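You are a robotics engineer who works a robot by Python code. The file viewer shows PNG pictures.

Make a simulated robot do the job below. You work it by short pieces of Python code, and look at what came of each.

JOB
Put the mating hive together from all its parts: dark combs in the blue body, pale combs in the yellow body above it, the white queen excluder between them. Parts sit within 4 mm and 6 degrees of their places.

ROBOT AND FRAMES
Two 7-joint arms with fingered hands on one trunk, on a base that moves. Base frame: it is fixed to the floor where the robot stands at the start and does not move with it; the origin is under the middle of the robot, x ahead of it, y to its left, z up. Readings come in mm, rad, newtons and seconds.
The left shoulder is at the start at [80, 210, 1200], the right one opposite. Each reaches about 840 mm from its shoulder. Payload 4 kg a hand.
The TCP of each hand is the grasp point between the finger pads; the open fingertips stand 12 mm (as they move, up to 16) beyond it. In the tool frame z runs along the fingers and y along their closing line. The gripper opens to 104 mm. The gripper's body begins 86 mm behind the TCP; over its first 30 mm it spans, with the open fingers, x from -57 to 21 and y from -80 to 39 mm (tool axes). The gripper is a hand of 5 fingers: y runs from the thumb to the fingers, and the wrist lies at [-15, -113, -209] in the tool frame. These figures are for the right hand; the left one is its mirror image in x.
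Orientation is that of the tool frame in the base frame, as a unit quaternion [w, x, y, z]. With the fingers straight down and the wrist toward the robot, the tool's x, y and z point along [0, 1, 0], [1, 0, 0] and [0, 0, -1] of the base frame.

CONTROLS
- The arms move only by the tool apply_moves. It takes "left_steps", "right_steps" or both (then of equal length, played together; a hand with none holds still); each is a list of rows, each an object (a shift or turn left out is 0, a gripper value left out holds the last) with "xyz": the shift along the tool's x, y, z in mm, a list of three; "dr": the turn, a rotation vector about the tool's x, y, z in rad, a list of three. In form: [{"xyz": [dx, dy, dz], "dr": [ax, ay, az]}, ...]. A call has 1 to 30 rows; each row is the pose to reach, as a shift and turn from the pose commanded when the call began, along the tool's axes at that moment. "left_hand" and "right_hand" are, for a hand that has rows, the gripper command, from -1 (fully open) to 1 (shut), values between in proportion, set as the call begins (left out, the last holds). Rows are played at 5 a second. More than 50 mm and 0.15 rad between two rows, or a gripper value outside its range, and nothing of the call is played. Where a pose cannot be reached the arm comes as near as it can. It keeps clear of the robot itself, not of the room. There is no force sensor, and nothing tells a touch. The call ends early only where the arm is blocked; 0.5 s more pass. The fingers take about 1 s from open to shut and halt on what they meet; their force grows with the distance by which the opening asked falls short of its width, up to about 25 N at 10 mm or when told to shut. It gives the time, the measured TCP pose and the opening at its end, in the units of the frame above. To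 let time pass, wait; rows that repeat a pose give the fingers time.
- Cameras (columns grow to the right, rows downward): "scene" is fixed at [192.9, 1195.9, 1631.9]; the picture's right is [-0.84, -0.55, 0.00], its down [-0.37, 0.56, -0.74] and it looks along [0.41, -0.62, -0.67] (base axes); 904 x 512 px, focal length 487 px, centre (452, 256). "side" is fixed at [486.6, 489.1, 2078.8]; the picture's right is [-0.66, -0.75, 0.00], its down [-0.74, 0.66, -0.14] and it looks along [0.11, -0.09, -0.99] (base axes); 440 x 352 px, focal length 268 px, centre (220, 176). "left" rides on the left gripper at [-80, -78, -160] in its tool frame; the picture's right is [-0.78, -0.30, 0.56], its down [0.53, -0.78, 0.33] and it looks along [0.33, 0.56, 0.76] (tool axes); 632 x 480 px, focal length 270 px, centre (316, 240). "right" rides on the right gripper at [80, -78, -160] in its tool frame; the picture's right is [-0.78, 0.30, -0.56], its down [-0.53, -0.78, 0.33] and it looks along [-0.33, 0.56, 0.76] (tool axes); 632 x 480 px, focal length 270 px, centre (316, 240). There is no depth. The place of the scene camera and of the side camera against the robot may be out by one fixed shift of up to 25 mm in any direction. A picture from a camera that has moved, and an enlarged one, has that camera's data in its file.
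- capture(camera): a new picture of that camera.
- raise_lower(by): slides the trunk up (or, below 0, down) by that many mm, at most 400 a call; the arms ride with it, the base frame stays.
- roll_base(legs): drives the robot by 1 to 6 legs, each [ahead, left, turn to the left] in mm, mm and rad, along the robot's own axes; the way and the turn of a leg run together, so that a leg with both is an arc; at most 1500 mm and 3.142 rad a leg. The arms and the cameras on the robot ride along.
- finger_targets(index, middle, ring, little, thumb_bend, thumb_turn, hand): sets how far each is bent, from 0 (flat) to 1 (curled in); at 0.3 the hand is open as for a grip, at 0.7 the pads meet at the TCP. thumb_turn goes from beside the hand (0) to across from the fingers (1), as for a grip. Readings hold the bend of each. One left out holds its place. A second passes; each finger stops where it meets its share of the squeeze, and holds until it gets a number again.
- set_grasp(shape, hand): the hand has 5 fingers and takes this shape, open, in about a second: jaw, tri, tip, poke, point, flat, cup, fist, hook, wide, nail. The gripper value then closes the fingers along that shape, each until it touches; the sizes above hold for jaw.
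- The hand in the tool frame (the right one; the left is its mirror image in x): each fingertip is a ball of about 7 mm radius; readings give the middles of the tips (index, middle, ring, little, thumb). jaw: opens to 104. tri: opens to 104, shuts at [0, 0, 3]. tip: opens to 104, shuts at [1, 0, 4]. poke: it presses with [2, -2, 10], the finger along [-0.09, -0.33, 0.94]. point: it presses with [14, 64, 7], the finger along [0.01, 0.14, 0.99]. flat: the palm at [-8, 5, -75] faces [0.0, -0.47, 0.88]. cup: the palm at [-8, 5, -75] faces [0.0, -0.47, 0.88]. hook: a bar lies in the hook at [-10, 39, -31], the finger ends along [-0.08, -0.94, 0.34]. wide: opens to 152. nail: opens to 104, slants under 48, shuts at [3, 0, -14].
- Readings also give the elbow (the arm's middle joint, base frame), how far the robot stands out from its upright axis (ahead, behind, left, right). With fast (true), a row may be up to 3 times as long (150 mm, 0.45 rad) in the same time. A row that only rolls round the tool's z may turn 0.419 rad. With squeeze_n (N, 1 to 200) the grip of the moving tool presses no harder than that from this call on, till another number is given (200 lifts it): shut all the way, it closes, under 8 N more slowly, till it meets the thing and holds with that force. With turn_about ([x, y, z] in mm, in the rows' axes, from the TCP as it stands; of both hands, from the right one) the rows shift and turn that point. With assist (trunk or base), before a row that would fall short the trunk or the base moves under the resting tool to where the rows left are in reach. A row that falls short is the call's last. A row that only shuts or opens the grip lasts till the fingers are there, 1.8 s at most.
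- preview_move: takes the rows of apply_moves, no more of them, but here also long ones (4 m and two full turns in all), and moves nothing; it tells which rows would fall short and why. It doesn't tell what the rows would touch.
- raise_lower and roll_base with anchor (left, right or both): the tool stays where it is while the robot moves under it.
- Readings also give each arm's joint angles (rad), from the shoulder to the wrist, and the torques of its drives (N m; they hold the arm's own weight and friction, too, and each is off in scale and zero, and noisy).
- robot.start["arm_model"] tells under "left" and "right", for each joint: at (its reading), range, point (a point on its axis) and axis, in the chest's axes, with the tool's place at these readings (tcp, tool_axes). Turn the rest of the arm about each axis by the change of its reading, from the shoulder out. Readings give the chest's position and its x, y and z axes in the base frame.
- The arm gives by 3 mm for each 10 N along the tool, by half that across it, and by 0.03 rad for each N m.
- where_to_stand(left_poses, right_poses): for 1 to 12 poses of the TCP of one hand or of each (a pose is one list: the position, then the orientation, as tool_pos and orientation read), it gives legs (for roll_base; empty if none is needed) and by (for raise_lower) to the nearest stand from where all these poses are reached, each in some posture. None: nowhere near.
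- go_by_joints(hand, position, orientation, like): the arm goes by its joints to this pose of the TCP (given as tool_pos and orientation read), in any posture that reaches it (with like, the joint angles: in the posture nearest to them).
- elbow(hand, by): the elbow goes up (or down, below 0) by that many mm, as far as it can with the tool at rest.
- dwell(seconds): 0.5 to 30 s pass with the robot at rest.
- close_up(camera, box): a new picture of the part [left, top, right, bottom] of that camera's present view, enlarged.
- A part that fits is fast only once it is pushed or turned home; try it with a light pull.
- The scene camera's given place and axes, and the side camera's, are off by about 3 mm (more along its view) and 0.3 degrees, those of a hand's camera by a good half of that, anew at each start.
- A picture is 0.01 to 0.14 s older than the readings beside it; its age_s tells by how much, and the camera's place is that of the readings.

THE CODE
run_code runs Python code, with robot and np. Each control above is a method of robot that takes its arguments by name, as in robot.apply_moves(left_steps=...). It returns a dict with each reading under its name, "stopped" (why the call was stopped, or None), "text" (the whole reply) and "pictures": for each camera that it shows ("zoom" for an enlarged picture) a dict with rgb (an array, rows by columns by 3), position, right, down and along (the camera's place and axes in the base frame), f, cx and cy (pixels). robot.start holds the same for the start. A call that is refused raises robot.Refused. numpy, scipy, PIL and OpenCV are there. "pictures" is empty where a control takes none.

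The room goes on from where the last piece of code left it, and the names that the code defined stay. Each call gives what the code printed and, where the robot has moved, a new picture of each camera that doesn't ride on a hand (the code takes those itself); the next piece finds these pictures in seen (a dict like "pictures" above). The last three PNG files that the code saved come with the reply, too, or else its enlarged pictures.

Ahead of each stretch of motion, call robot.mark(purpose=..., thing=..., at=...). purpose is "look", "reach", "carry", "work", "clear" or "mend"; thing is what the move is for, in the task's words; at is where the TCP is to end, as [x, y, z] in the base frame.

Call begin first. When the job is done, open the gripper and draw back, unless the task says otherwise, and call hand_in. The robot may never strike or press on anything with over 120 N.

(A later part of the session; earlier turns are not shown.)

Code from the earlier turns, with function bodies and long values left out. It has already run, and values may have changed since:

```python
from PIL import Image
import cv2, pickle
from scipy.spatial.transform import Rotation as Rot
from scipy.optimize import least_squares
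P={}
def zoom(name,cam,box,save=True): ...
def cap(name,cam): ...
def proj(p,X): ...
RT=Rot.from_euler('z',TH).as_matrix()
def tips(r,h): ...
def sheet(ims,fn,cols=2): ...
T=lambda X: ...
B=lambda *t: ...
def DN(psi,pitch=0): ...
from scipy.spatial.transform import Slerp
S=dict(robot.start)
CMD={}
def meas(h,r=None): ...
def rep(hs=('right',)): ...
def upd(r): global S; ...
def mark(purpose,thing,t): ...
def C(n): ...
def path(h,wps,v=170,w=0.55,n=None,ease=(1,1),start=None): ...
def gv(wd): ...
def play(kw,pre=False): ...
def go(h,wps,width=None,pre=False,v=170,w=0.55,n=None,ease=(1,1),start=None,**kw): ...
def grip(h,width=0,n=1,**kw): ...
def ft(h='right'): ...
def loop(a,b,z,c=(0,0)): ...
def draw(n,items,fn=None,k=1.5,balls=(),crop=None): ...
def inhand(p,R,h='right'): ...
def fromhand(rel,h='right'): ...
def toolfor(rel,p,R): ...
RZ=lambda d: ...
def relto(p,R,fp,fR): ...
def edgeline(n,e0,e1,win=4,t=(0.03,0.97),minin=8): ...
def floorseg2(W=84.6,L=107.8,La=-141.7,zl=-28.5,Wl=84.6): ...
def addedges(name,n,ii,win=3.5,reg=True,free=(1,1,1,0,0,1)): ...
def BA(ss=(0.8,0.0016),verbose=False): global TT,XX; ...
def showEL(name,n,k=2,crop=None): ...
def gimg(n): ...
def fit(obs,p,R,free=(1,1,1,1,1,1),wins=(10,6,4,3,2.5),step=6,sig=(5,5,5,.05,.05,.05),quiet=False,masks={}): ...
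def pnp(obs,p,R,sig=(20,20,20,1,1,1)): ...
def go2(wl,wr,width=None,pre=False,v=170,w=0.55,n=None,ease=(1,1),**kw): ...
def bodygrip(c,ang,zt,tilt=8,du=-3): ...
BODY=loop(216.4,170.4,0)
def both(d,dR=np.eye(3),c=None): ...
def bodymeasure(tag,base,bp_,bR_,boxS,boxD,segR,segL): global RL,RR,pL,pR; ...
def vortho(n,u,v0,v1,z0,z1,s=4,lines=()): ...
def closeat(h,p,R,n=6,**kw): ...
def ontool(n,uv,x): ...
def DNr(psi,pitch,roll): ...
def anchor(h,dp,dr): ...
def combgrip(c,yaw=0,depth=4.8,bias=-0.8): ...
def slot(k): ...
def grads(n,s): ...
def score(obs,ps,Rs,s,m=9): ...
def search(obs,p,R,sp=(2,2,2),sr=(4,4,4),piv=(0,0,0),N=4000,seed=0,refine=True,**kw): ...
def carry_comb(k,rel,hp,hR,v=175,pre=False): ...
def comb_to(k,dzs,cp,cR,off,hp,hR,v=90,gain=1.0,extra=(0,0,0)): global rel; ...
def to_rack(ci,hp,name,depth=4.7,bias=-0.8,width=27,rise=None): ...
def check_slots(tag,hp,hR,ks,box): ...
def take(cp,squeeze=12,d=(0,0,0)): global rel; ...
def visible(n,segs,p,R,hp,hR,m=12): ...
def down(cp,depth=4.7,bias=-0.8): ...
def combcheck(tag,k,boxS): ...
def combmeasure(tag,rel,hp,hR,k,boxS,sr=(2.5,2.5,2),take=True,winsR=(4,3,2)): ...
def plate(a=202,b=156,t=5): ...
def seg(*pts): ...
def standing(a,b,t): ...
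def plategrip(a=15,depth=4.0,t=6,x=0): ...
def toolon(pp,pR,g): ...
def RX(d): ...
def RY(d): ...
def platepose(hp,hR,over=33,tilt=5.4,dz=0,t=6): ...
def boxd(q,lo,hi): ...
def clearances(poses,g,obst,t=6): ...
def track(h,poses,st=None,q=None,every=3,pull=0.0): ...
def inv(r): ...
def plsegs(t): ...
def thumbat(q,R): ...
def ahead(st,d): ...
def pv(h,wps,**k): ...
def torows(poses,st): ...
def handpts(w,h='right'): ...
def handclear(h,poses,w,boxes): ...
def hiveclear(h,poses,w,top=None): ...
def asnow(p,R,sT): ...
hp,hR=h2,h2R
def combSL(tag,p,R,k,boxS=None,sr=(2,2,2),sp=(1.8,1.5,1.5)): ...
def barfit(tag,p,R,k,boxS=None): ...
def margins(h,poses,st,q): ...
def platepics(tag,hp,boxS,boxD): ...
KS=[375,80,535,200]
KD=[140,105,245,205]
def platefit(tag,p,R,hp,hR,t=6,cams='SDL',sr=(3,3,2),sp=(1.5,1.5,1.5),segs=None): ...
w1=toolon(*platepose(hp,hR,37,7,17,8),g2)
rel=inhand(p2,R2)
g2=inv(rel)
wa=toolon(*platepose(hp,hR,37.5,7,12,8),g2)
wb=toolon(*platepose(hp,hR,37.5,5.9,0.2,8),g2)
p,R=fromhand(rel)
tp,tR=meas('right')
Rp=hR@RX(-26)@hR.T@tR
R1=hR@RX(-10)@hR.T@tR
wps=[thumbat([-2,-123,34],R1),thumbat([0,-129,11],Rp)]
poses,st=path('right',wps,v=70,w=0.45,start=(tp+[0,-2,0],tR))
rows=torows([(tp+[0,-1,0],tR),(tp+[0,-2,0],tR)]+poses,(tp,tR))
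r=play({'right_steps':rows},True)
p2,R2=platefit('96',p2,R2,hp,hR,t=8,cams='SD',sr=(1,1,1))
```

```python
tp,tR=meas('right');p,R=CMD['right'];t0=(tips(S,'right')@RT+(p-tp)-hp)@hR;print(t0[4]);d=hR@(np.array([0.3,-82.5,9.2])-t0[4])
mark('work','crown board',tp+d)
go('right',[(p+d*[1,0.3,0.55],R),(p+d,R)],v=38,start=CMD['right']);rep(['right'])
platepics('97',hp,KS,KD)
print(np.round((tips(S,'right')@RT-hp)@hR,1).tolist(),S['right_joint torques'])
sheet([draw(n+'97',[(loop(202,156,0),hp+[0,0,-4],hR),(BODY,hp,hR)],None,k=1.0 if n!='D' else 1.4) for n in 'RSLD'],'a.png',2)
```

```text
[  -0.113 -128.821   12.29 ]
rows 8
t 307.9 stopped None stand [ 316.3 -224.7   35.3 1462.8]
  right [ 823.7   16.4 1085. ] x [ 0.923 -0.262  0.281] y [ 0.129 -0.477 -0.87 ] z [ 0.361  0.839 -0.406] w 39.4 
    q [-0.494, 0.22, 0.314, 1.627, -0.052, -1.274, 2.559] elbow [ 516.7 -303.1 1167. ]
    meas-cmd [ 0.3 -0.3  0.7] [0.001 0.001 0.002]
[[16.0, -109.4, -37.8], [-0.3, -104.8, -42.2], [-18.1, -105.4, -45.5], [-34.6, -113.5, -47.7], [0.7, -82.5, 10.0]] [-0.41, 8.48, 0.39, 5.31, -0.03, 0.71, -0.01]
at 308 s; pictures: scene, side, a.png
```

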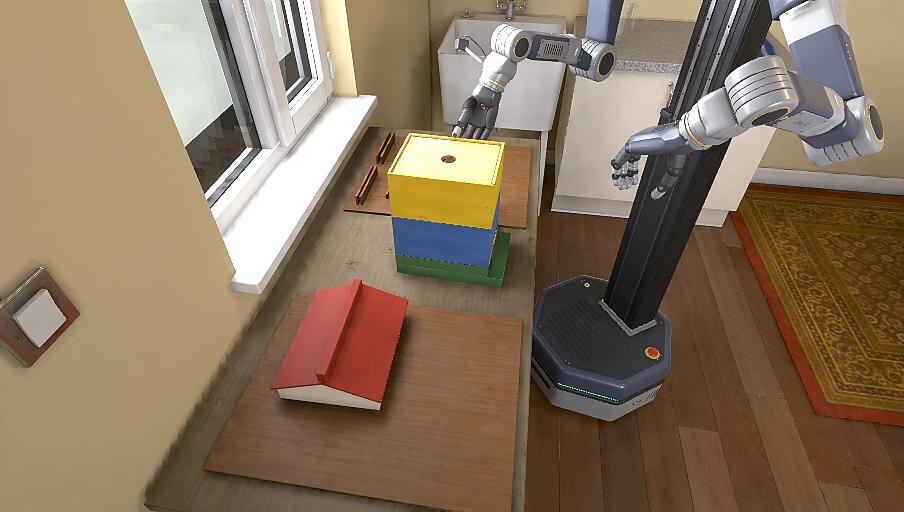

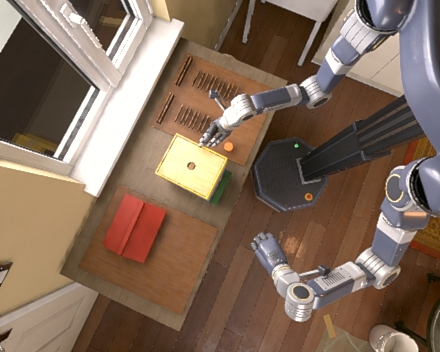

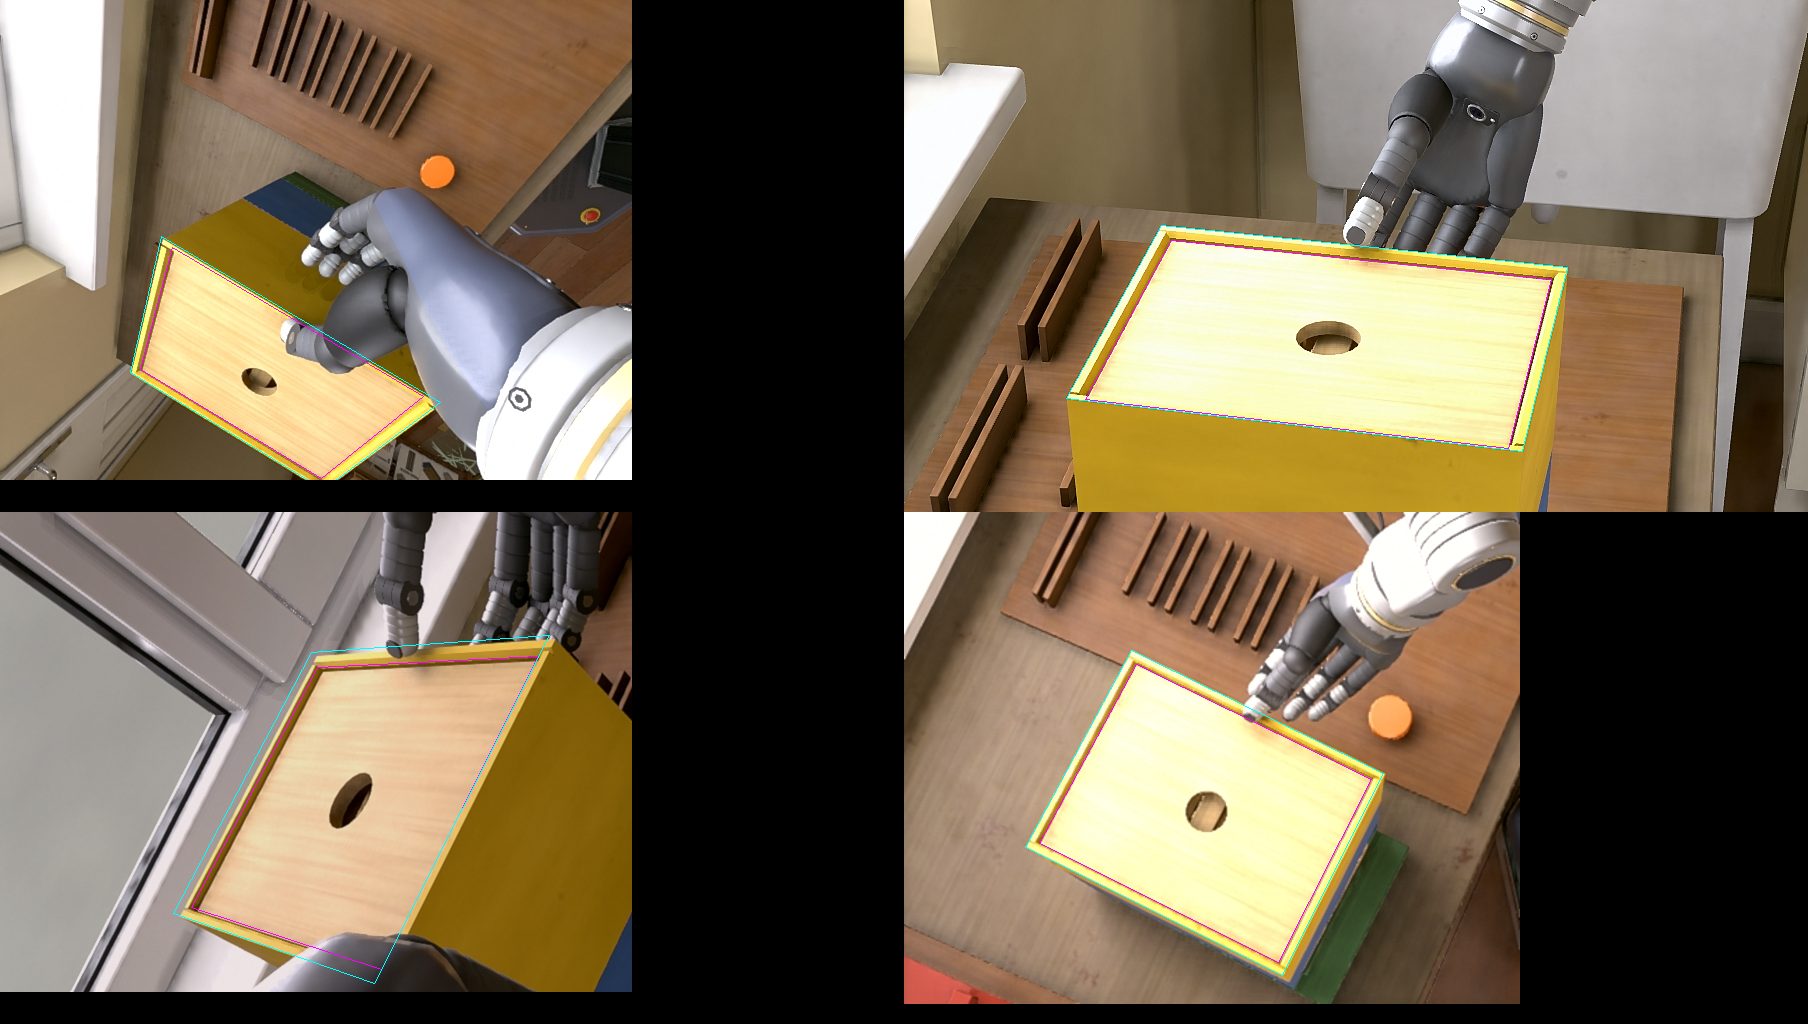

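```python
pp=np.array([744.2,-71,845.])
def zat(name,cam,X,r):
    c=cap(name[0]+'tmp',cam);q=proj(c,B(X));zoom(name,cam,[q[0]-r*1.3,q[1]-r,q[0]+r*1.3,q[1]+r]);return q
print(zat('Lp','left',pp,30),zat('Rp','right',pp,35),zat('Dp','side',pp,25))
def circle(r,z,n=24,a0=0,a1=360):
    a=np.radians(np.linspace(a0,a1,n+1));return seg(*np.c_[r*np.cos(a),r*np.sin(a),np.full(n+1,z)])
PL=circle(21,0)+circle(21,-10)+circle(15,-17)
sheet([draw(n,[(PL,pp,np.eye(3))],None,k=1.0) for n in ('Lp','Rp','Dp')]+[draw('Lp',[],None,k=1.0)],'a.png',2)
print([ (k,P[k]['rgb'].shape) for k in P if 'plug' in k.lower()]);print(list(P.keys()))
```

```text
[358.571 146.481] [437.049 172.395] [227.88 144.15]
[]
['scene0', 'right0', 'left0', 'side0', 'R_a', 'L_a', 'L_b', 'S_tray', 'S_mesh', 'S_floor', 'S_bodies', 'D_tray', 'D_bodies', 'S_blue', 'S_yel', 'S_roof', 'D_blue', 'D_yel', 'D_floor', 'D_roof', 'D_mesh', 'D_comb', 'S_exc', 'D_exc', 'R_b', 'S_b1', 'S_b2', 'S_hands', 'S_hands2', 'D_lh', 'D_rh', 'R_f', 'L_f', 'S_cn', 'S_fs', 'S_b3', 'D_base', 'S_base', 'R_sh', 'S0', 'D0', 'R1', 'L1', 'R1_f', 'R1_y', 'L1_b', 'L1_f', 'R1_t', 'R2', 'R2_m', 'S2_m', 'R3_m', 'R3_t', 'R4_m', 'R5_m', 'S5', 'S6', 'D6', 'R5', 'R5_f', 'R7_m', 'R8_m', 'R9_m', 'R10_m', 'S10', 'R11_m', 'S11', 'R12', 'S12', 'R13', 'R14', 'S14', 'R15', 'S15', 'S15b', 'D15', 'R16', 'S16', 'R17', 'S17', 'R18', 'L18', 'S18', 'R18z', 'L18z', 'R19z', 'L19z', 'R20z', 'L20z', 'R21z', 'L21z', 'S21', 'R22z', 'L22z', 'S22', 'D22', 'R23', 'L23', 'S23', 'D23', 'R24', 'L24', 'S24', 'D24', 'S24b', 'R25', 'S25', 'D25', 'L25', 'R26', 'S27', 'L27', 'R27', 'R28', 'S29', 'R29', 'R30', 'S30', 'L30', 'R31', 'S31', 'L31', 'R32', 'S32', 'L32', 'Rr', 'S33', 'Rg', 'R34', 'S34', 'L34', 'R35', 'S35', 'L35', 'Lfull', 'R36', 'S36', 'L36', 'S37', 'Rl', 'Sl', 'R38', 'S38',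 'L38', 'R39', 'S39', 'L39', 'R40', 'S40', 'L40', 'S41', 'R42', 'S42', 'L42', 'R43', 'S43', 'L43', 'R44', 'S44', 'L44', 'S45', 'R45', 'R46', 'S46', 'L46', 'R47', 'S47', 'L47', 'S48', 'R48', 'S49', 'D49', 'R49', 'R50', 'S50', 'R51', 'S51', 'R52', 'S52', 'R53', 'S53', 'D53', 'L53', 'R54', 'S54', 'D54', 'L54', 'R55', 'S55', 'D55', 'L55', 'R56', 'S56', 'D56', 'L56', 'R57', 'S57', 'D57', 'L57', 'Dz', 'Sz', 'R58', 'S58', 'D58', 'L58', 'S59', 'D59', 'R60', 'L60', 'Lf60', 'Rf60', 'R61', 'L61', 'R62', 'L62', 'Rf63', 'Lf63', 'R64', 'L64', 'S64', 'D64', 'R65', 'L65', 'S65', 'D65', 'R66', 'L66', 'S66', 'D66', 'R67', 'L67', 'S67', 'D67', 'S68', 'D68', 'R69', 'S69', 'L69', 'R70', 'S70', 'L70', 'R71', 'S71', 'L71', 'S72', 'R73', 'S73', 'L73', 'R74', 'S74', 'L74', 'R75', 'S75', 'L75', 'S76', 'Sg', 'R77', 'S77', 'L77', 'R78', 'S78', 'L78', 'R79', 'S79', 'L79', 'S80', 'R80', 'S81', 'R82', 'S82', 'L82', 'R83', 'S83', 'L83', 'R84', 'S84', 'L84', 'S85', 'R85', 'R86', 'S86', 'L86', 'R87', 'S87', 'L87', 'R88', 'S88', 'L88', 'S89', 'R89', 'R90', 'S90', 'L90', 'Lsh', 'Lsh2', 'Lsh3', 'R91', 'S91', 'R92', 'S92', 'R93', 'S93', 'D93', 'L93', 'R94', 'S94', 'D94', 'L94', 'R95', 'S95', 'D95', 'L95', 'R96', 'S96', 'D96', 'L96', 'R97', 'S97', 'D97', 'L97', 'Ltmp', 'Lp', 'Rtmp', 'Rp', 'Dtmp', 'Dp']
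at 308 s; pictures: a.png
```

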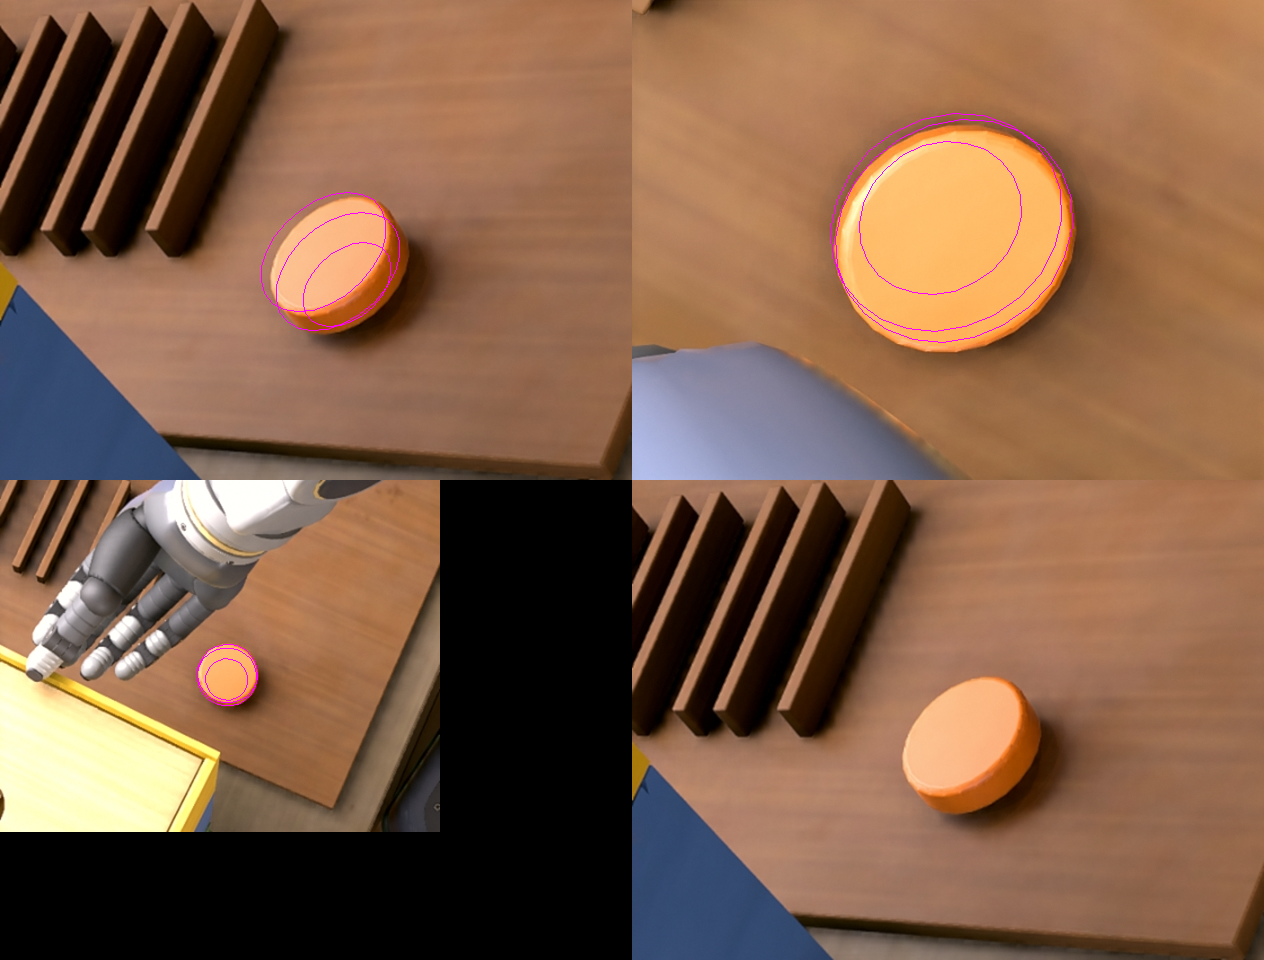

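```python
RP=DN(40,0)
tp,tR=meas('right');hov=np.array([744.2,-71,885.])
sl=Slerp([0,1],Rot.from_matrix([tR,RP]));print(np.degrees(np.linalg.norm(Rot.from_matrix(tR.T@RP).as_rotvec())))
wr=[(tp+[-3,-28,8],sl(0.04).as_matrix()),(np.array([780,-68,1020.]),sl(0.55).as_matrix()),(hov+[0,0,40],sl(0.95).as_matrix()),(hov,RP)]
pr,_=path('right',wr,v=170,w=0.62);print(len(pr),hiveclear('right',pr,50));q=track('right',pr,every=4)
pp2,_=path('right',[(np.array([744,-71,845.]),RP),(np.array([750,-65,1000.]),RP),(np.array([770,-20,1130.]),RP),(hp+[0,0,35],RP),(hp+[0,0,5],RP)],start=(hov,RP));track('right',pp2,q=q,every=3)
go('right',wr,v=170,w=0.62,pre=True)
```

```text
142.9009771900834
22 [11, 25, 33, 40, 47, 55, 61, 67, 73, 78, 82, 86, 84, 82, 80, 78, 75, 70, 63, 57, 53, 52]
0 [ 822.    0. 1090.] [-0.48, 0.2, 0.32, 1.67, -0.05, -1.3, 2.49] m 0.51 e 0.0 [ 515. -313. 1165.]
4 [ 807.  -44. 1080.] [-0.4, 0.08, 0.32, 1.78, 0.01, -1.3, 1.94] m 0.71 e 0.0 [ 499. -345. 1162.]
8 [ 791.  -63. 1046.] [-0.38, -0.0, 0.31, 1.76, 0.01, -1.19, 1.45] m 0.81 e 0.0 [ 487. -365. 1163.]
12 [ 774.  -69. 1009.] [-0.41, -0.04, 0.29, 1.69, -0.02, -1.06, 1.02] m 0.87 e 0.0 [ 481. -377. 1164.]
16 [752. -71. 970.] [-0.47, -0.08, 0.26, 1.62, -0.09, -0.93, 0.65] m 0.95 e 0.0 [ 477. -389. 1165.]
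20 [744. -71. 897.] [-0.52, -0.06, 0.25, 1.37, -0.17, -0.68, 0.33] m 1.09 e 0.0 [ 481. -385. 1165.]
21 [744. -71. 885.] [-0.52, -0.05, 0.25, 1.32, -0.18, -0.64, 0.31] m 1.1 e 0.0 [ 483. -383. 1164.]
0 [744. -71. 869.] [-0.52, -0.04, 0.25, 1.25, -0.19, -0.59, 0.32] m 1.11 e 0.0 [ 484. -379. 1164.]
3 [746. -69. 920.] [-0.52, -0.07, 0.25, 1.45, -0.15, -0.76, 0.28] m 1.09 e 0.0 [ 481. -385. 1165.]
6 [ 751.  -63. 1019.] [-0.52, -0.02, 0.26, 1.74, -0.12, -1.09, 0.2] m 0.83 e 0.0 [ 487. -373. 1163.]
9 [ 763.  -37. 1113.] [-0.51, 0.2, 0.26, 1.86, -0.15, -1.42, 0.13] m 0.59 e 0.0 [ 515. -313. 1165.]
12 [ 797.   48. 1133.] [-0.52, 0.5, 0.23, 1.54, -0.23, -1.39, 0.16] m 0.61 e 0.0 [ 552. -235. 1191.]
15 [ 824.  115. 1116.] [-0.51, 0.69, 0.21, 1.18, -0.28, -1.23, 0.23] m 0.77 e 0.0 [ 574. -192. 1219.]
16 [ 824.  115. 1104.] [-0.51, 0.68, 0.21, 1.17, -0.28, -1.2, 0.23] m 0.81 e 0.0 [ 573. -195. 1217.]
rows 22
every row is in reach
right fingertips at the last pose, as now bent (base frame): [[712.0, 270.0, 880.0], [728.0, 263.0, 880.0], [743.0, 257.0, 884.0], [757.0, 252.0, 896.0], [694.0, 218.0, 881.0]]
at 308 s; pictures: scene, side
```

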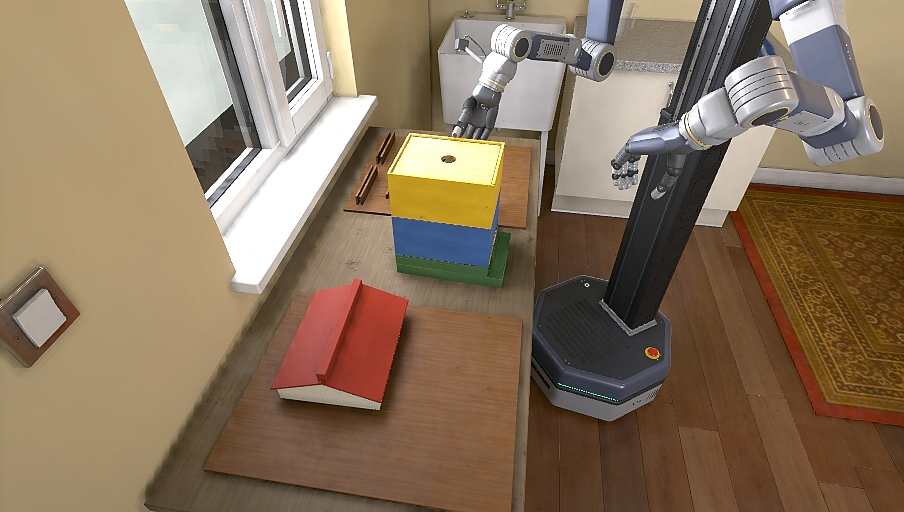

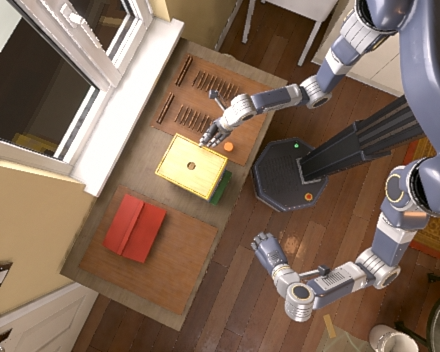

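```python
mark('reach','orange plug',[744.2,-71,845])
go('right',wr,v=170,w=0.62);rep(['right'])
if not S['stopped']:
    upd(robot.set_grasp(shape='tri',hand='right'))
tp,tR=meas('right');print(np.round((tips(S,'right')@RT-tp)@tR,1).tolist(),S['right_width'])
zoom('R98','right',[200,170,420,400]);zat('D98','side',pp,25);zat('L98','left',pp,40)
pq,_=search({'R98':circle(21,-2,24)},pp,np.eye(3),sp=(1.5,1.5,0.3),sr=(.01,.01,.01),N=1500,refine=False);print(pq)
PL=circle(19.3,0)+circle(21,-2)+circle(21,-10)
sheet([draw(n,[(PL,pq,np.eye(3))],None,k=1.0,balls=list(tips(S,'right'))) for n in ('R98','L98','D98')],'a.png',3)
```

```text
rows 22
t 312.8 stopped None stand [ 316.3 -224.7   35.2 1462.8]
  right [740.4 -72.2 882.5] x [-0.641  0.768 -0.004] y [ 0.768  0.641 -0.001] z [ 0.002 -0.004 -1.   ] w 39.4 
    q [-0.508, -0.075, 0.23, 1.335, -0.178, -0.632, 0.309] elbow [ 477.5 -386.  1166.8]
    meas-cmd [-3.6 -1.4 -1.7] [-0.003 -0.001 -0.001]
[[9.4, 57.2, 4.5], [-8.1, 57.3, 4.3], [-26.1, -7.7, -52.3], [-36.8, -9.1, -58.1], [-0.2, -58.7, 1.8]] 97.8
[741.195 -69.438 845.046]
at 314 s; pictures: scene, side, a.png
```

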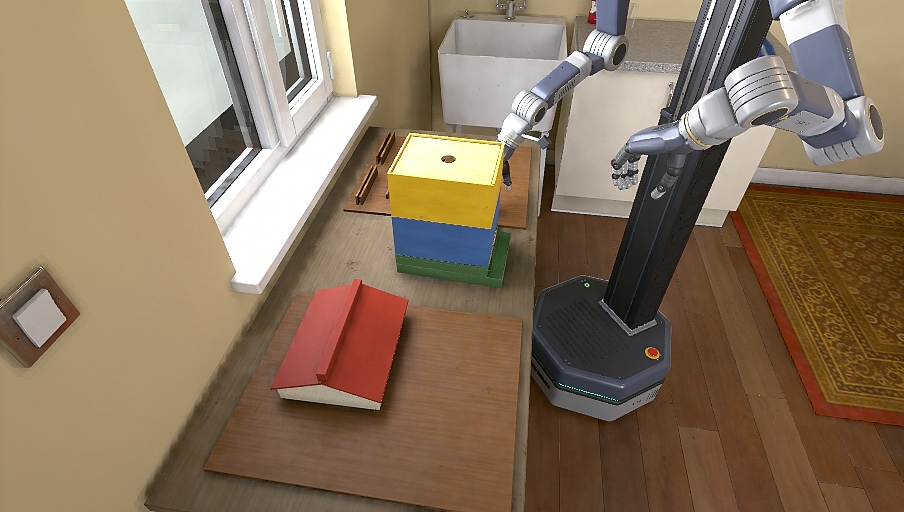

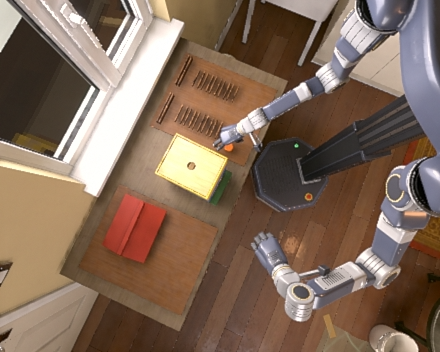

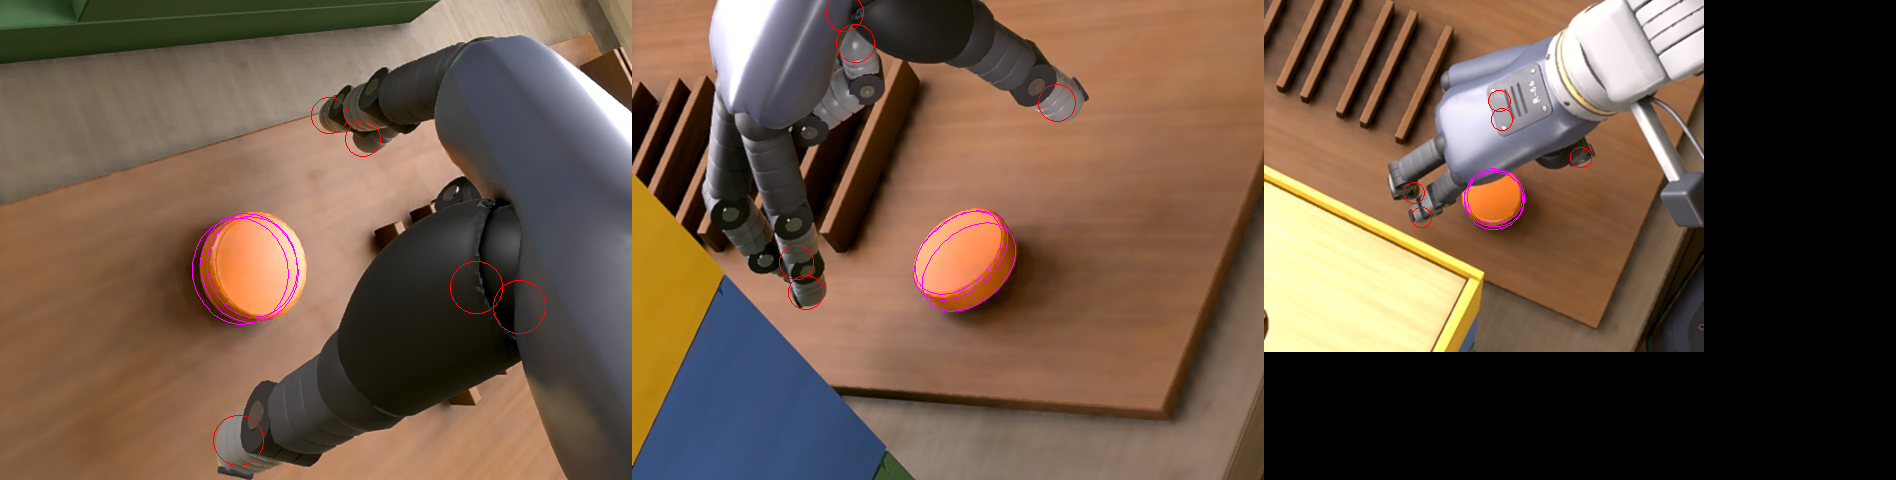

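```python
def orange(n,X,rad=40):
    im=P[n]['rgb'].astype(np.float32);c=C(n);q=proj(c,B(X));r=np.linalg.norm(proj(c,B(X+[rad,0,0]))-q);r=max(r,np.linalg.norm(proj(c,B(X+[0,rad,0]))-q))
    k=3;x0,y0=int(max(0,q[0]-r)),int(max(0,q[1]-r));sub=im[y0:int(q[1]+r),x0:int(q[0]+r)]
    sub=cv2.resize(sub,None,fx=k,fy=k,interpolation=cv2.INTER_CUBIC);f=sub[...,0]-sub[...,2]
    bg=np.median(np.r_[f[0],f[-1],f[:,0],f[:,-1]]);m=(f>bg+0.5*(np.percentile(f[f>bg+25],25)-bg)).astype(np.uint8)
    nl,lab=cv2.connectedComponents(m);l=lab[int((q[1]-y0)*k),int((q[0]-x0)*k)];ys,xs=np.nonzero(lab==l)
    return np.c_[(xs+.5)/k+x0,(ys+.5)/k+y0]
DIRS=np.c_[np.cos(np.linspace(0,2*np.pi,36,endpoint=False)),np.sin(np.linspace(0,2*np.pi,36,endpoint=False))]
def plugpts(r=21,t=10,ch=1.5):
    a=np.linspace(0,2*np.pi,72,endpoint=False);f=lambda r,z:np.c_[r*np.cos(a),r*np.sin(a),np.full(72,z)]
    return np.r_[f(r-ch,0),f(r,-ch),f(r,-t)]
def plugres(n,sup,p,X): 
    c=C(n);sc=np.linalg.norm(c['position']-B(p))/c['f'];return ((proj(c,(p+X)@RT.T)@DIRS.T).max(0)-sup)*sc
names=['R98','L98','Rp','Lp','Dp','R55','R56','R96']
for n in P:
    if n[0]=='S' and len(n)>2 and n[1]=='_':
        q=proj(C(n),B(pp));H,W=P[n]['rgb'].shape[:2]
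        if 20<q[0]<W-20 and 20<q[1]<H-20: print(n,round(P[n]['f']),np.round(q));names.append(n)
SUPP={}
for n in names:
    try: SUPP[n]=(orange(n,pp)@DIRS.T).max(0)
    except Exception as e: print(n,e)
def resid(x,ns):
    X=plugpts(x[3],x[4]);out=[]
    for i,n in enumerate(ns):
        d=x[5+3*i:8+3*i];out+=[plugres(n,SUPP[n],x[:3]+d,X),d/(1.0 if n[0] in 'LR' else 0.3)]
    return np.concatenate(out)
ns=list(SUPP);s_=least_squares(resid,np.r_[pp,21,10,np.zeros(3*len(ns))],args=(ns,),loss='soft_l1',f_scale=0.4);print(np.round(s_.x[:5],2))
for i,n in enumerate(ns): print(n,np.round(s_.x[5+3*i:8+3*i],1),np.round(np.abs(plugres(n,SUPP[n],s_.x[:3]+s_.x[5+3*i:8+3*i],plugpts(*s_.x[3:5]))).mean(),2))
```

```text
S_tray 1664 [618. 414.]
S_mesh 2773 [444. 376.]
S_floor 2773 [614.  35.]
S_exc 1965 [869. 476.]
[743.79 -71.33 846.76  21.03  11.49]
R98 [0.1 1.2 0.4] 0.18
L98 [-1.  -0.1 -2.7] 0.2
Rp [-1.1  1.7  0.1] 0.06
Lp [-1.4  0.1 -2.3] 0.1
Dp [ 0.1 -0.1  0. ] 0.19
R55 [-3.5  3.9 -4.7] 0.47
R56 [ 47.5 -31.  144.1] 2.24
R96 [ 33.1 -24.2 178.2] 3.15
S_tray [ 0.1 -0.   0.1] 0.26
S_mesh [-0.   0.  -0.1] 0.21
S_floor [-0.  0. -0.] 0.19
S_exc [ 0. -0.  0.] 0.22
at 314 s; pictures: none, as the robot has not moved
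```

```python
pp=np.array([743.8,-71.0,846.9])
p,R=meas('right');CMD['right']=(p+[2.0,1.0,1.0],CMD['right'][1])
go('right',[(pp+[0,0,20],RP),(pp+[0.3,0.5,0.8],RP)],v=55,width=56,start=CMD['right']);rep(['right'])
print(np.round((tips(S,'right')@RT-pp)@RZ(40),1).tolist())
zoom('R99','right',[200,170,420,400]);zat('L99','left',pp,35)
def plugfit(ns,p0,free_z=False):
    sup={n:(orange(n,p0)@DIRS.T).max(0) for n in ns};X=plugpts(21,11.5)
    f=lambda d:np.r_[np.concatenate([plugres(n,sup[n],p0+d,X) for n in ns]),d[2]/(3 if free_z else 0.1)]
    s=least_squares(f,np.zeros(3),loss='cauchy',f_scale=0.4);print('plug',np.round(p0+s.x,1),'res',np.round(np.median(np.abs(s.fun)),2));return p0+s.x
pq=plugfit(['R99'],pp)
PL=circle(19.5,0)+circle(21,-1.5)+circle(21,-11.5)
sheet([draw(n,[(PL,pq,np.eye(3))],None,k=1.0,balls=list(tips(S,'right'))) for n in ('R99','L99')],'a.png',2)
print(np.round((tips(S,'right')@RT-pq)@RZ(40),1).tolist())
```

```text
rows 5
t 317.9 stopped None stand [ 316.3 -224.7   35.2 1462.8]
  right [744.9 -70.6 847.3] x [-0.641  0.768 -0.006] y [0.768 0.641 0.001] z [ 0.005 -0.004 -1.   ] w 53.0 
    q [-0.494, -0.028, 0.237, 1.168, -0.209, -0.511, 0.326] elbow [ 485.1 -369.7 1164.4]
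    meas-cmd [ 0.8 -0.1 -0.4] [-0.004 -0.005 -0.003]
[[34.8, 7.5, -3.3], [36.0, -9.9, -3.4], [-5.5, -24.5, 56.8], [-8.1, -36.7, 62.1], [-31.2, -0.5, -2.3]]
plug [746.3 -68.6 846.9] res 0.07
[[31.3, 7.3, -3.3], [32.5, -10.1, -3.4], [-9.0, -24.7, 56.8], [-11.6, -36.9, 62.1], [-34.7, -0.7, -2.3]]
at 318 s; pictures: scene, side, a.png
```

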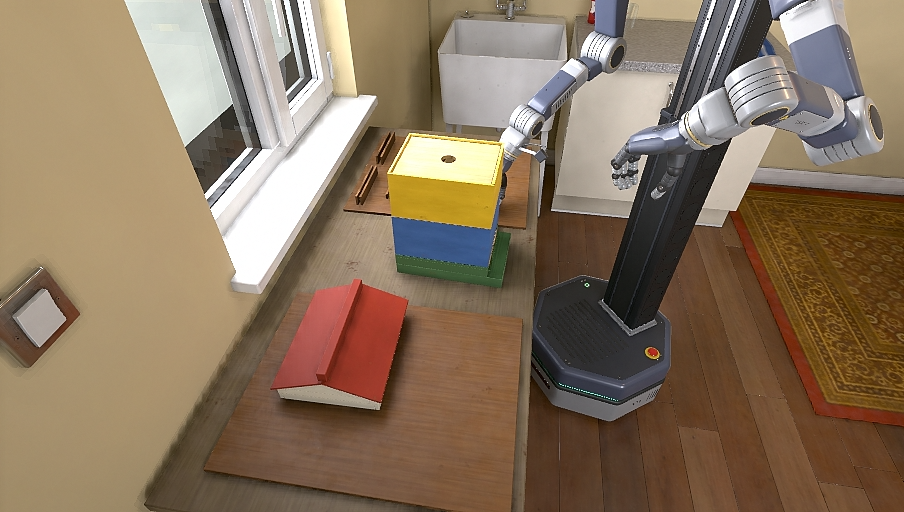

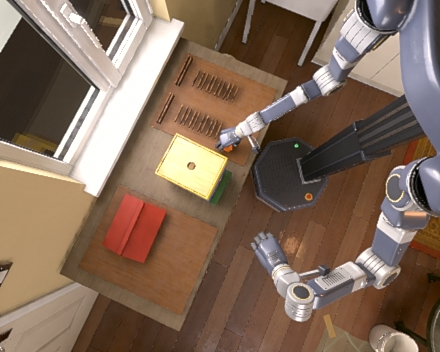

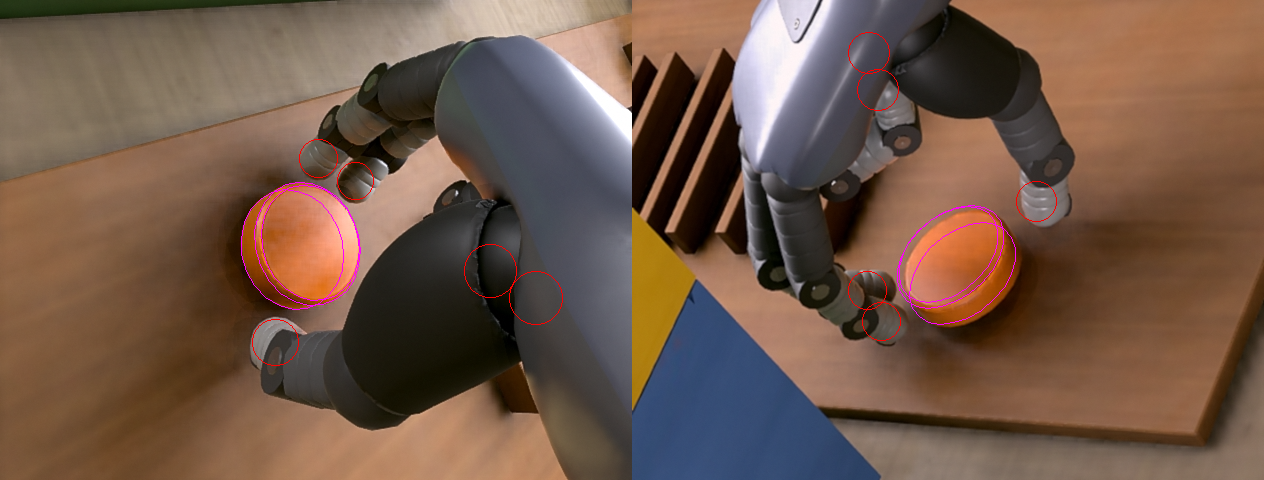

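```python
p,R=CMD['right'];go('right',[(p+[0.5,0.6,-2.0],R)],n=1,start=CMD['right'])
grip('right',n=6,squeeze_n=7);rep(['right'])
zoom('R100','right',[200,170,420,400]);zat('L100','left',pp,35)
pq=plugfit(['R100'],pq);rel=inhand(pq,np.eye(3))
sheet([draw(n,[(PL,pq,np.eye(3))],None,k=1.0,balls=list(tips(S,'right'))) for n in ('R100','L100')],'a.png',2)
print(np.round((tips(S,'right')@RT-pq)@RZ(40),1).tolist(),S['right_joint torques'])
# the hole
zoom('S100','scene',[415,140,480,180]);zat('D100','side',hp,16)
hole,_=fit({'S100':circle(16,0,12),'D100':circle(16,0,12)},hp+[0,0,-4],np.eye(3),free=(1,1,1,0,0,0),wins=(5,3,2),sig=(2,2,1,1,1,1));print(hR.T@(hole-hp))
sheet([draw(n,[(circle(16,0),hole,np.eye(3))],None,k=1.0) for n in ('S100','D100')],'d.png',2)
```

```text
rows 1
t 320.7 stopped None stand [ 316.3 -224.7   35.2 1462.8]
  right [744.7 -71.  846.2] x [-0.639  0.769 -0.004] y [ 0.769  0.639 -0.001] z [ 0.002 -0.004 -1.   ] w 36.2 
    q [-0.492, -0.024, 0.237, 1.162, -0.209, -0.506, 0.323] elbow [ 485.2 -368.5 1168.2]
    meas-cmd [ 0.1 -1.1  0.5] [-0.004 -0.002 -0.004]
plug [716.9 -71.6 846.9] res 13.61
[[45.7, -8.7, -5.2], [45.1, -26.5, -4.6], [15.5, -42.2, 62.5], [14.4, -54.2, 68.5], [-5.8, -17.3, -3.3]] [-0.02, 5.31, 0.4, 5.6, -0.09, 0.84, 0.03]
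fit p [ 823.2  115.3 1094.8] yaw,pitch,roll [0. 0. 0.] d [-0.6  0.3 -0.2] n 129 in 0.66 med 0.82
[-0.612  0.303 -4.25 ]
at 321 s; pictures: scene, side, a.png, d.png
```

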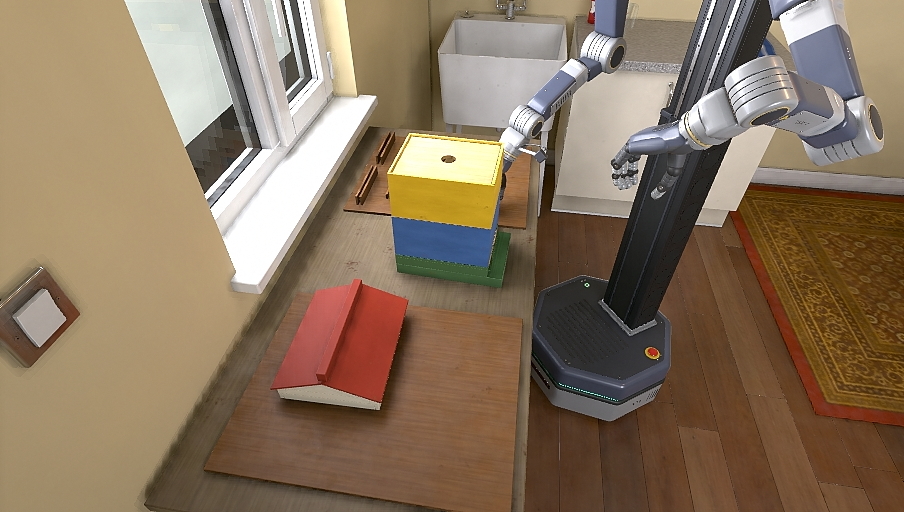

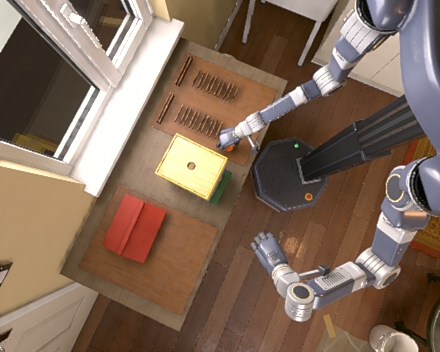

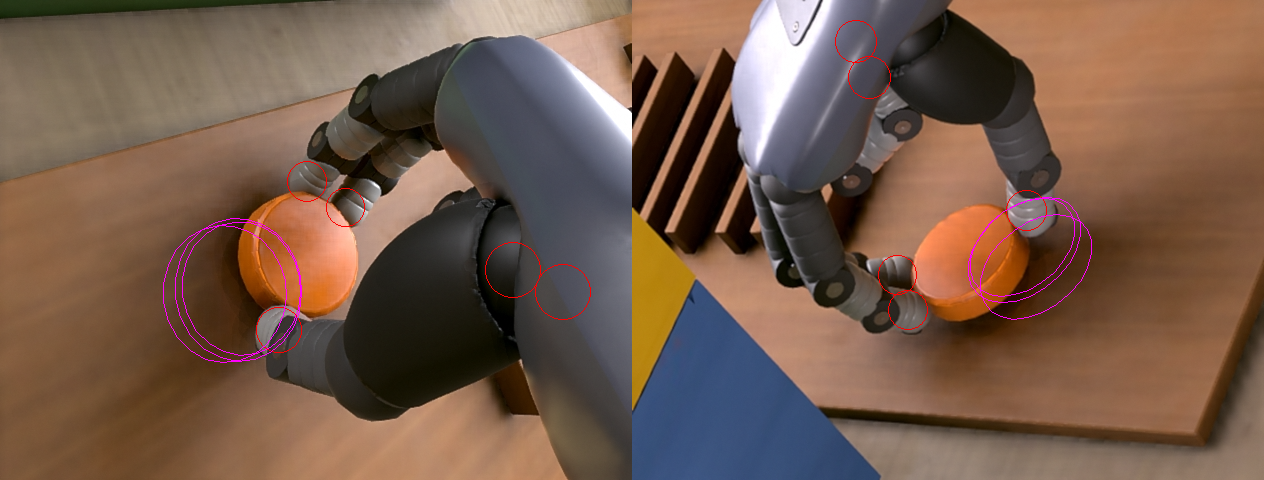

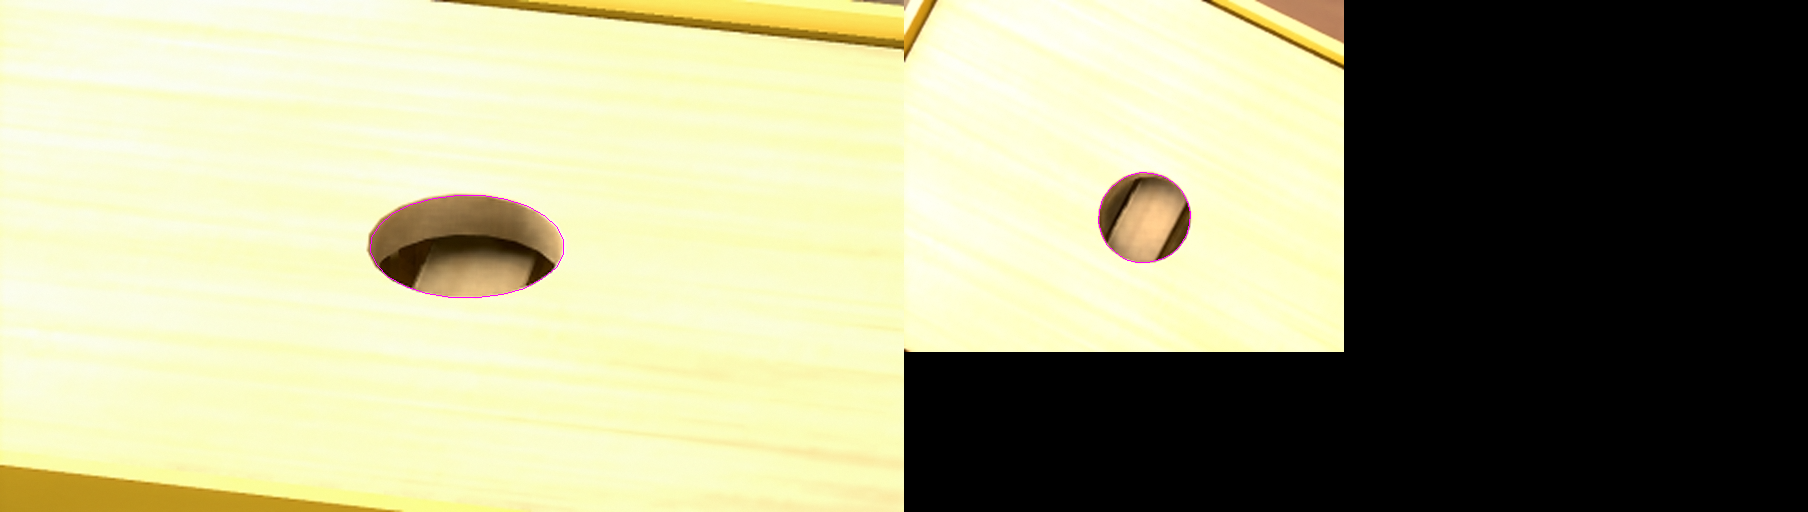

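```python
def orange(n,X,rad=36,thr=0.56):
    im=P[n]['rgb'].astype(np.float32);c=C(n);q=proj(c,B(X));r=max(np.linalg.norm(proj(c,B(X+d))-q) for d in ([rad,0,0],[0,rad,0]))
    k=2;x0,y0=int(max(0,q[0]-r)),int(max(0,q[1]-r));sub=im[y0:int(q[1]+r),x0:int(q[0]+r)]
    sub=cv2.resize(sub,None,fx=k,fy=k,interpolation=cv2.INTER_CUBIC).clip(1,255);R_,G_,B_=sub[...,0],sub[...,1],sub[...,2]
    f=(R_-B_);g=(R_-G_)/R_
    m=((f>thr*200)&(g>0.15)).astype(np.uint8);m=cv2.morphologyEx(m,cv2.MORPH_CLOSE,np.ones((7,7),np.uint8))
    nl,lab,st,_=cv2.connectedComponentsWithStats(m);l=1+st[1:,4].argmax();ys,xs=np.nonzero(lab==l)
    MASK[n]=(lab==l,sub);return np.c_[(xs+.5)/k+x0,(ys+.5)/k+y0]
MASK={}
pq=np.array([745.5,-70,846.9])
for n in ('R100','L100'): orange(n,pq,thr=0.5)
ims=[]
for n in ('R100','L100'):
    m,sub=MASK[n];o=sub.astype(np.uint8).copy();cs,_=cv2.findContours(m.astype(np.uint8),cv2.RETR_EXTERNAL,cv2.CHAIN_APPROX_NONE);cv2.drawContours(o,cs,-1,(0,255,255),1);ims.append(Image.fromarray(o))
sheet(ims,'a.png',2)
```

```text
at 321 s; pictures: a.png
```

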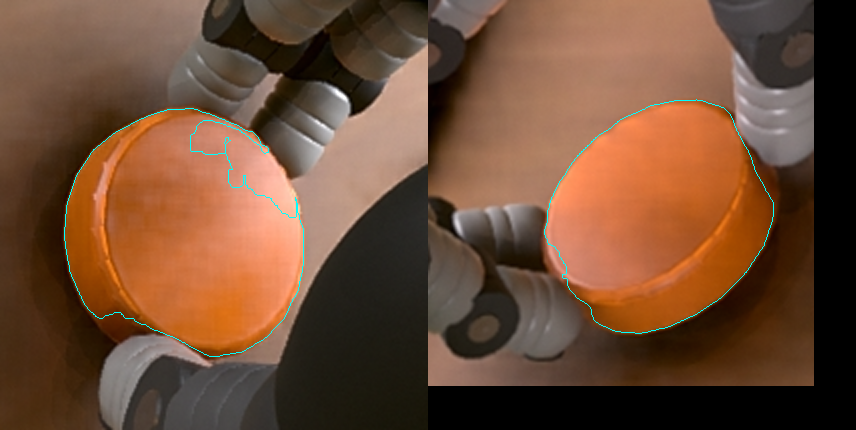

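```python
def plugsegs(n,p,R=np.eye(3),inner=True):
    d=R.T@(T(C(n)['position'])-p);a=np.degrees(np.arctan2(d[1],d[0]))
    s=circle(21.1,-11.5,10,a-75,a+75)+circle(21.1,-1.3,10,a+105,a+255)
    if inner: s+=circle(19.6,0,10,a-75,a+75)
    return s
def plugedge(ns,p,R=np.eye(3),sp=(1.5,1.5,1),sr=(3,3,.01),free=(1,1,1,1,1,0)):
    obs={n:plugsegs(n,p,R) for n in ns}
    p2,R2=search(obs,p,R,sp=sp,sr=sr,N=2500,piv=(0,0,-5),free=free)
    sheet([draw(n,[(obs[n],p2,R2)],None,k=1.0 if n[0]!='D' else 1.3) for n in ns],'a.png',len(ns) if len(ns)<3 else 2);return p2,R2
pq,pqR=plugedge(['R100'],pq,sp=(1.5,1.5,0.4))
print(np.round((tips(S,'right')@RT-pq)@RZ(40),1).tolist())
```

```text
fit p [743.3 -70.5 846.9] yaw,pitch,roll [  0.23 -10.77  -2.01] d [0.1 0.  0. ] n 69 in 0.97 med 0.24
[[24.7, 7.3, -5.1], [24.2, -10.5, -4.5], [-5.4, -26.1, 62.6], [-6.6, -38.1, 68.5], [-26.8, -1.2, -3.2]]
at 321 s; pictures: a.png
```

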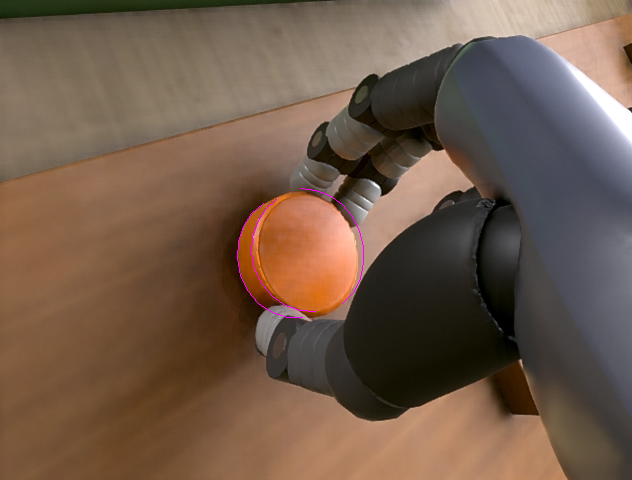

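```python
pq=np.array([744.2,-70.3,846.9]);rel=inhand(pq,np.eye(3));seat=hole+[0,0,11.5];I3=np.eye(3)
mark('carry','orange plug',toolfor(rel,seat,I3)[0])
wps=[toolfor(rel,x,I3) for x in (pq+[0,0,60],[752,-62,1060],[772,-15,1138],[810,80,1140],seat+[0,0,14])]
pr,_=path('right',wps,v=170);print(hiveclear('right',pr,42))
go('right',wps,v=170);rep(['right'])
def plugpics(tag):
    zoom('R'+tag,'right',[200,170,420,400]);zoom('S'+tag,'scene',[410,125,490,180]);zat('D'+tag,'side',hp,18);zat('L'+tag,'left',hp+[0,0,10],25)
plugpics('101');p,R=fromhand(rel)
sheet([draw(n+'101',[(PL+circle(15,-18.5),p,R),(circle(16,0),hole,I3)],None,k=1.0 if n!='D' else 1.3) for n in 'RSLD'],'a.png',2)
```

```text
[54, 54, 54, 53, 51, 49, 45, 43, 39, 29, 26, 27, 26, 14, 7]
rows 15
t 324.2 stopped None stand [ 316.3 -224.7   35.2 1463.1]
  right [ 824.3  114.4 1120.7] x [-0.639  0.769 -0.004] y [ 0.769  0.639 -0.001] z [ 0.002 -0.004 -1.   ] w 35.0 
    q [-0.527, 0.681, 0.246, 1.225, -0.293, -1.253, 0.201] elbow [ 567.2 -186.3 1221.2]
    meas-cmd [ 1.  -0.5  1. ] [-0.004 -0.002 -0.004]
at 324 s; pictures: scene, side, a.png
```

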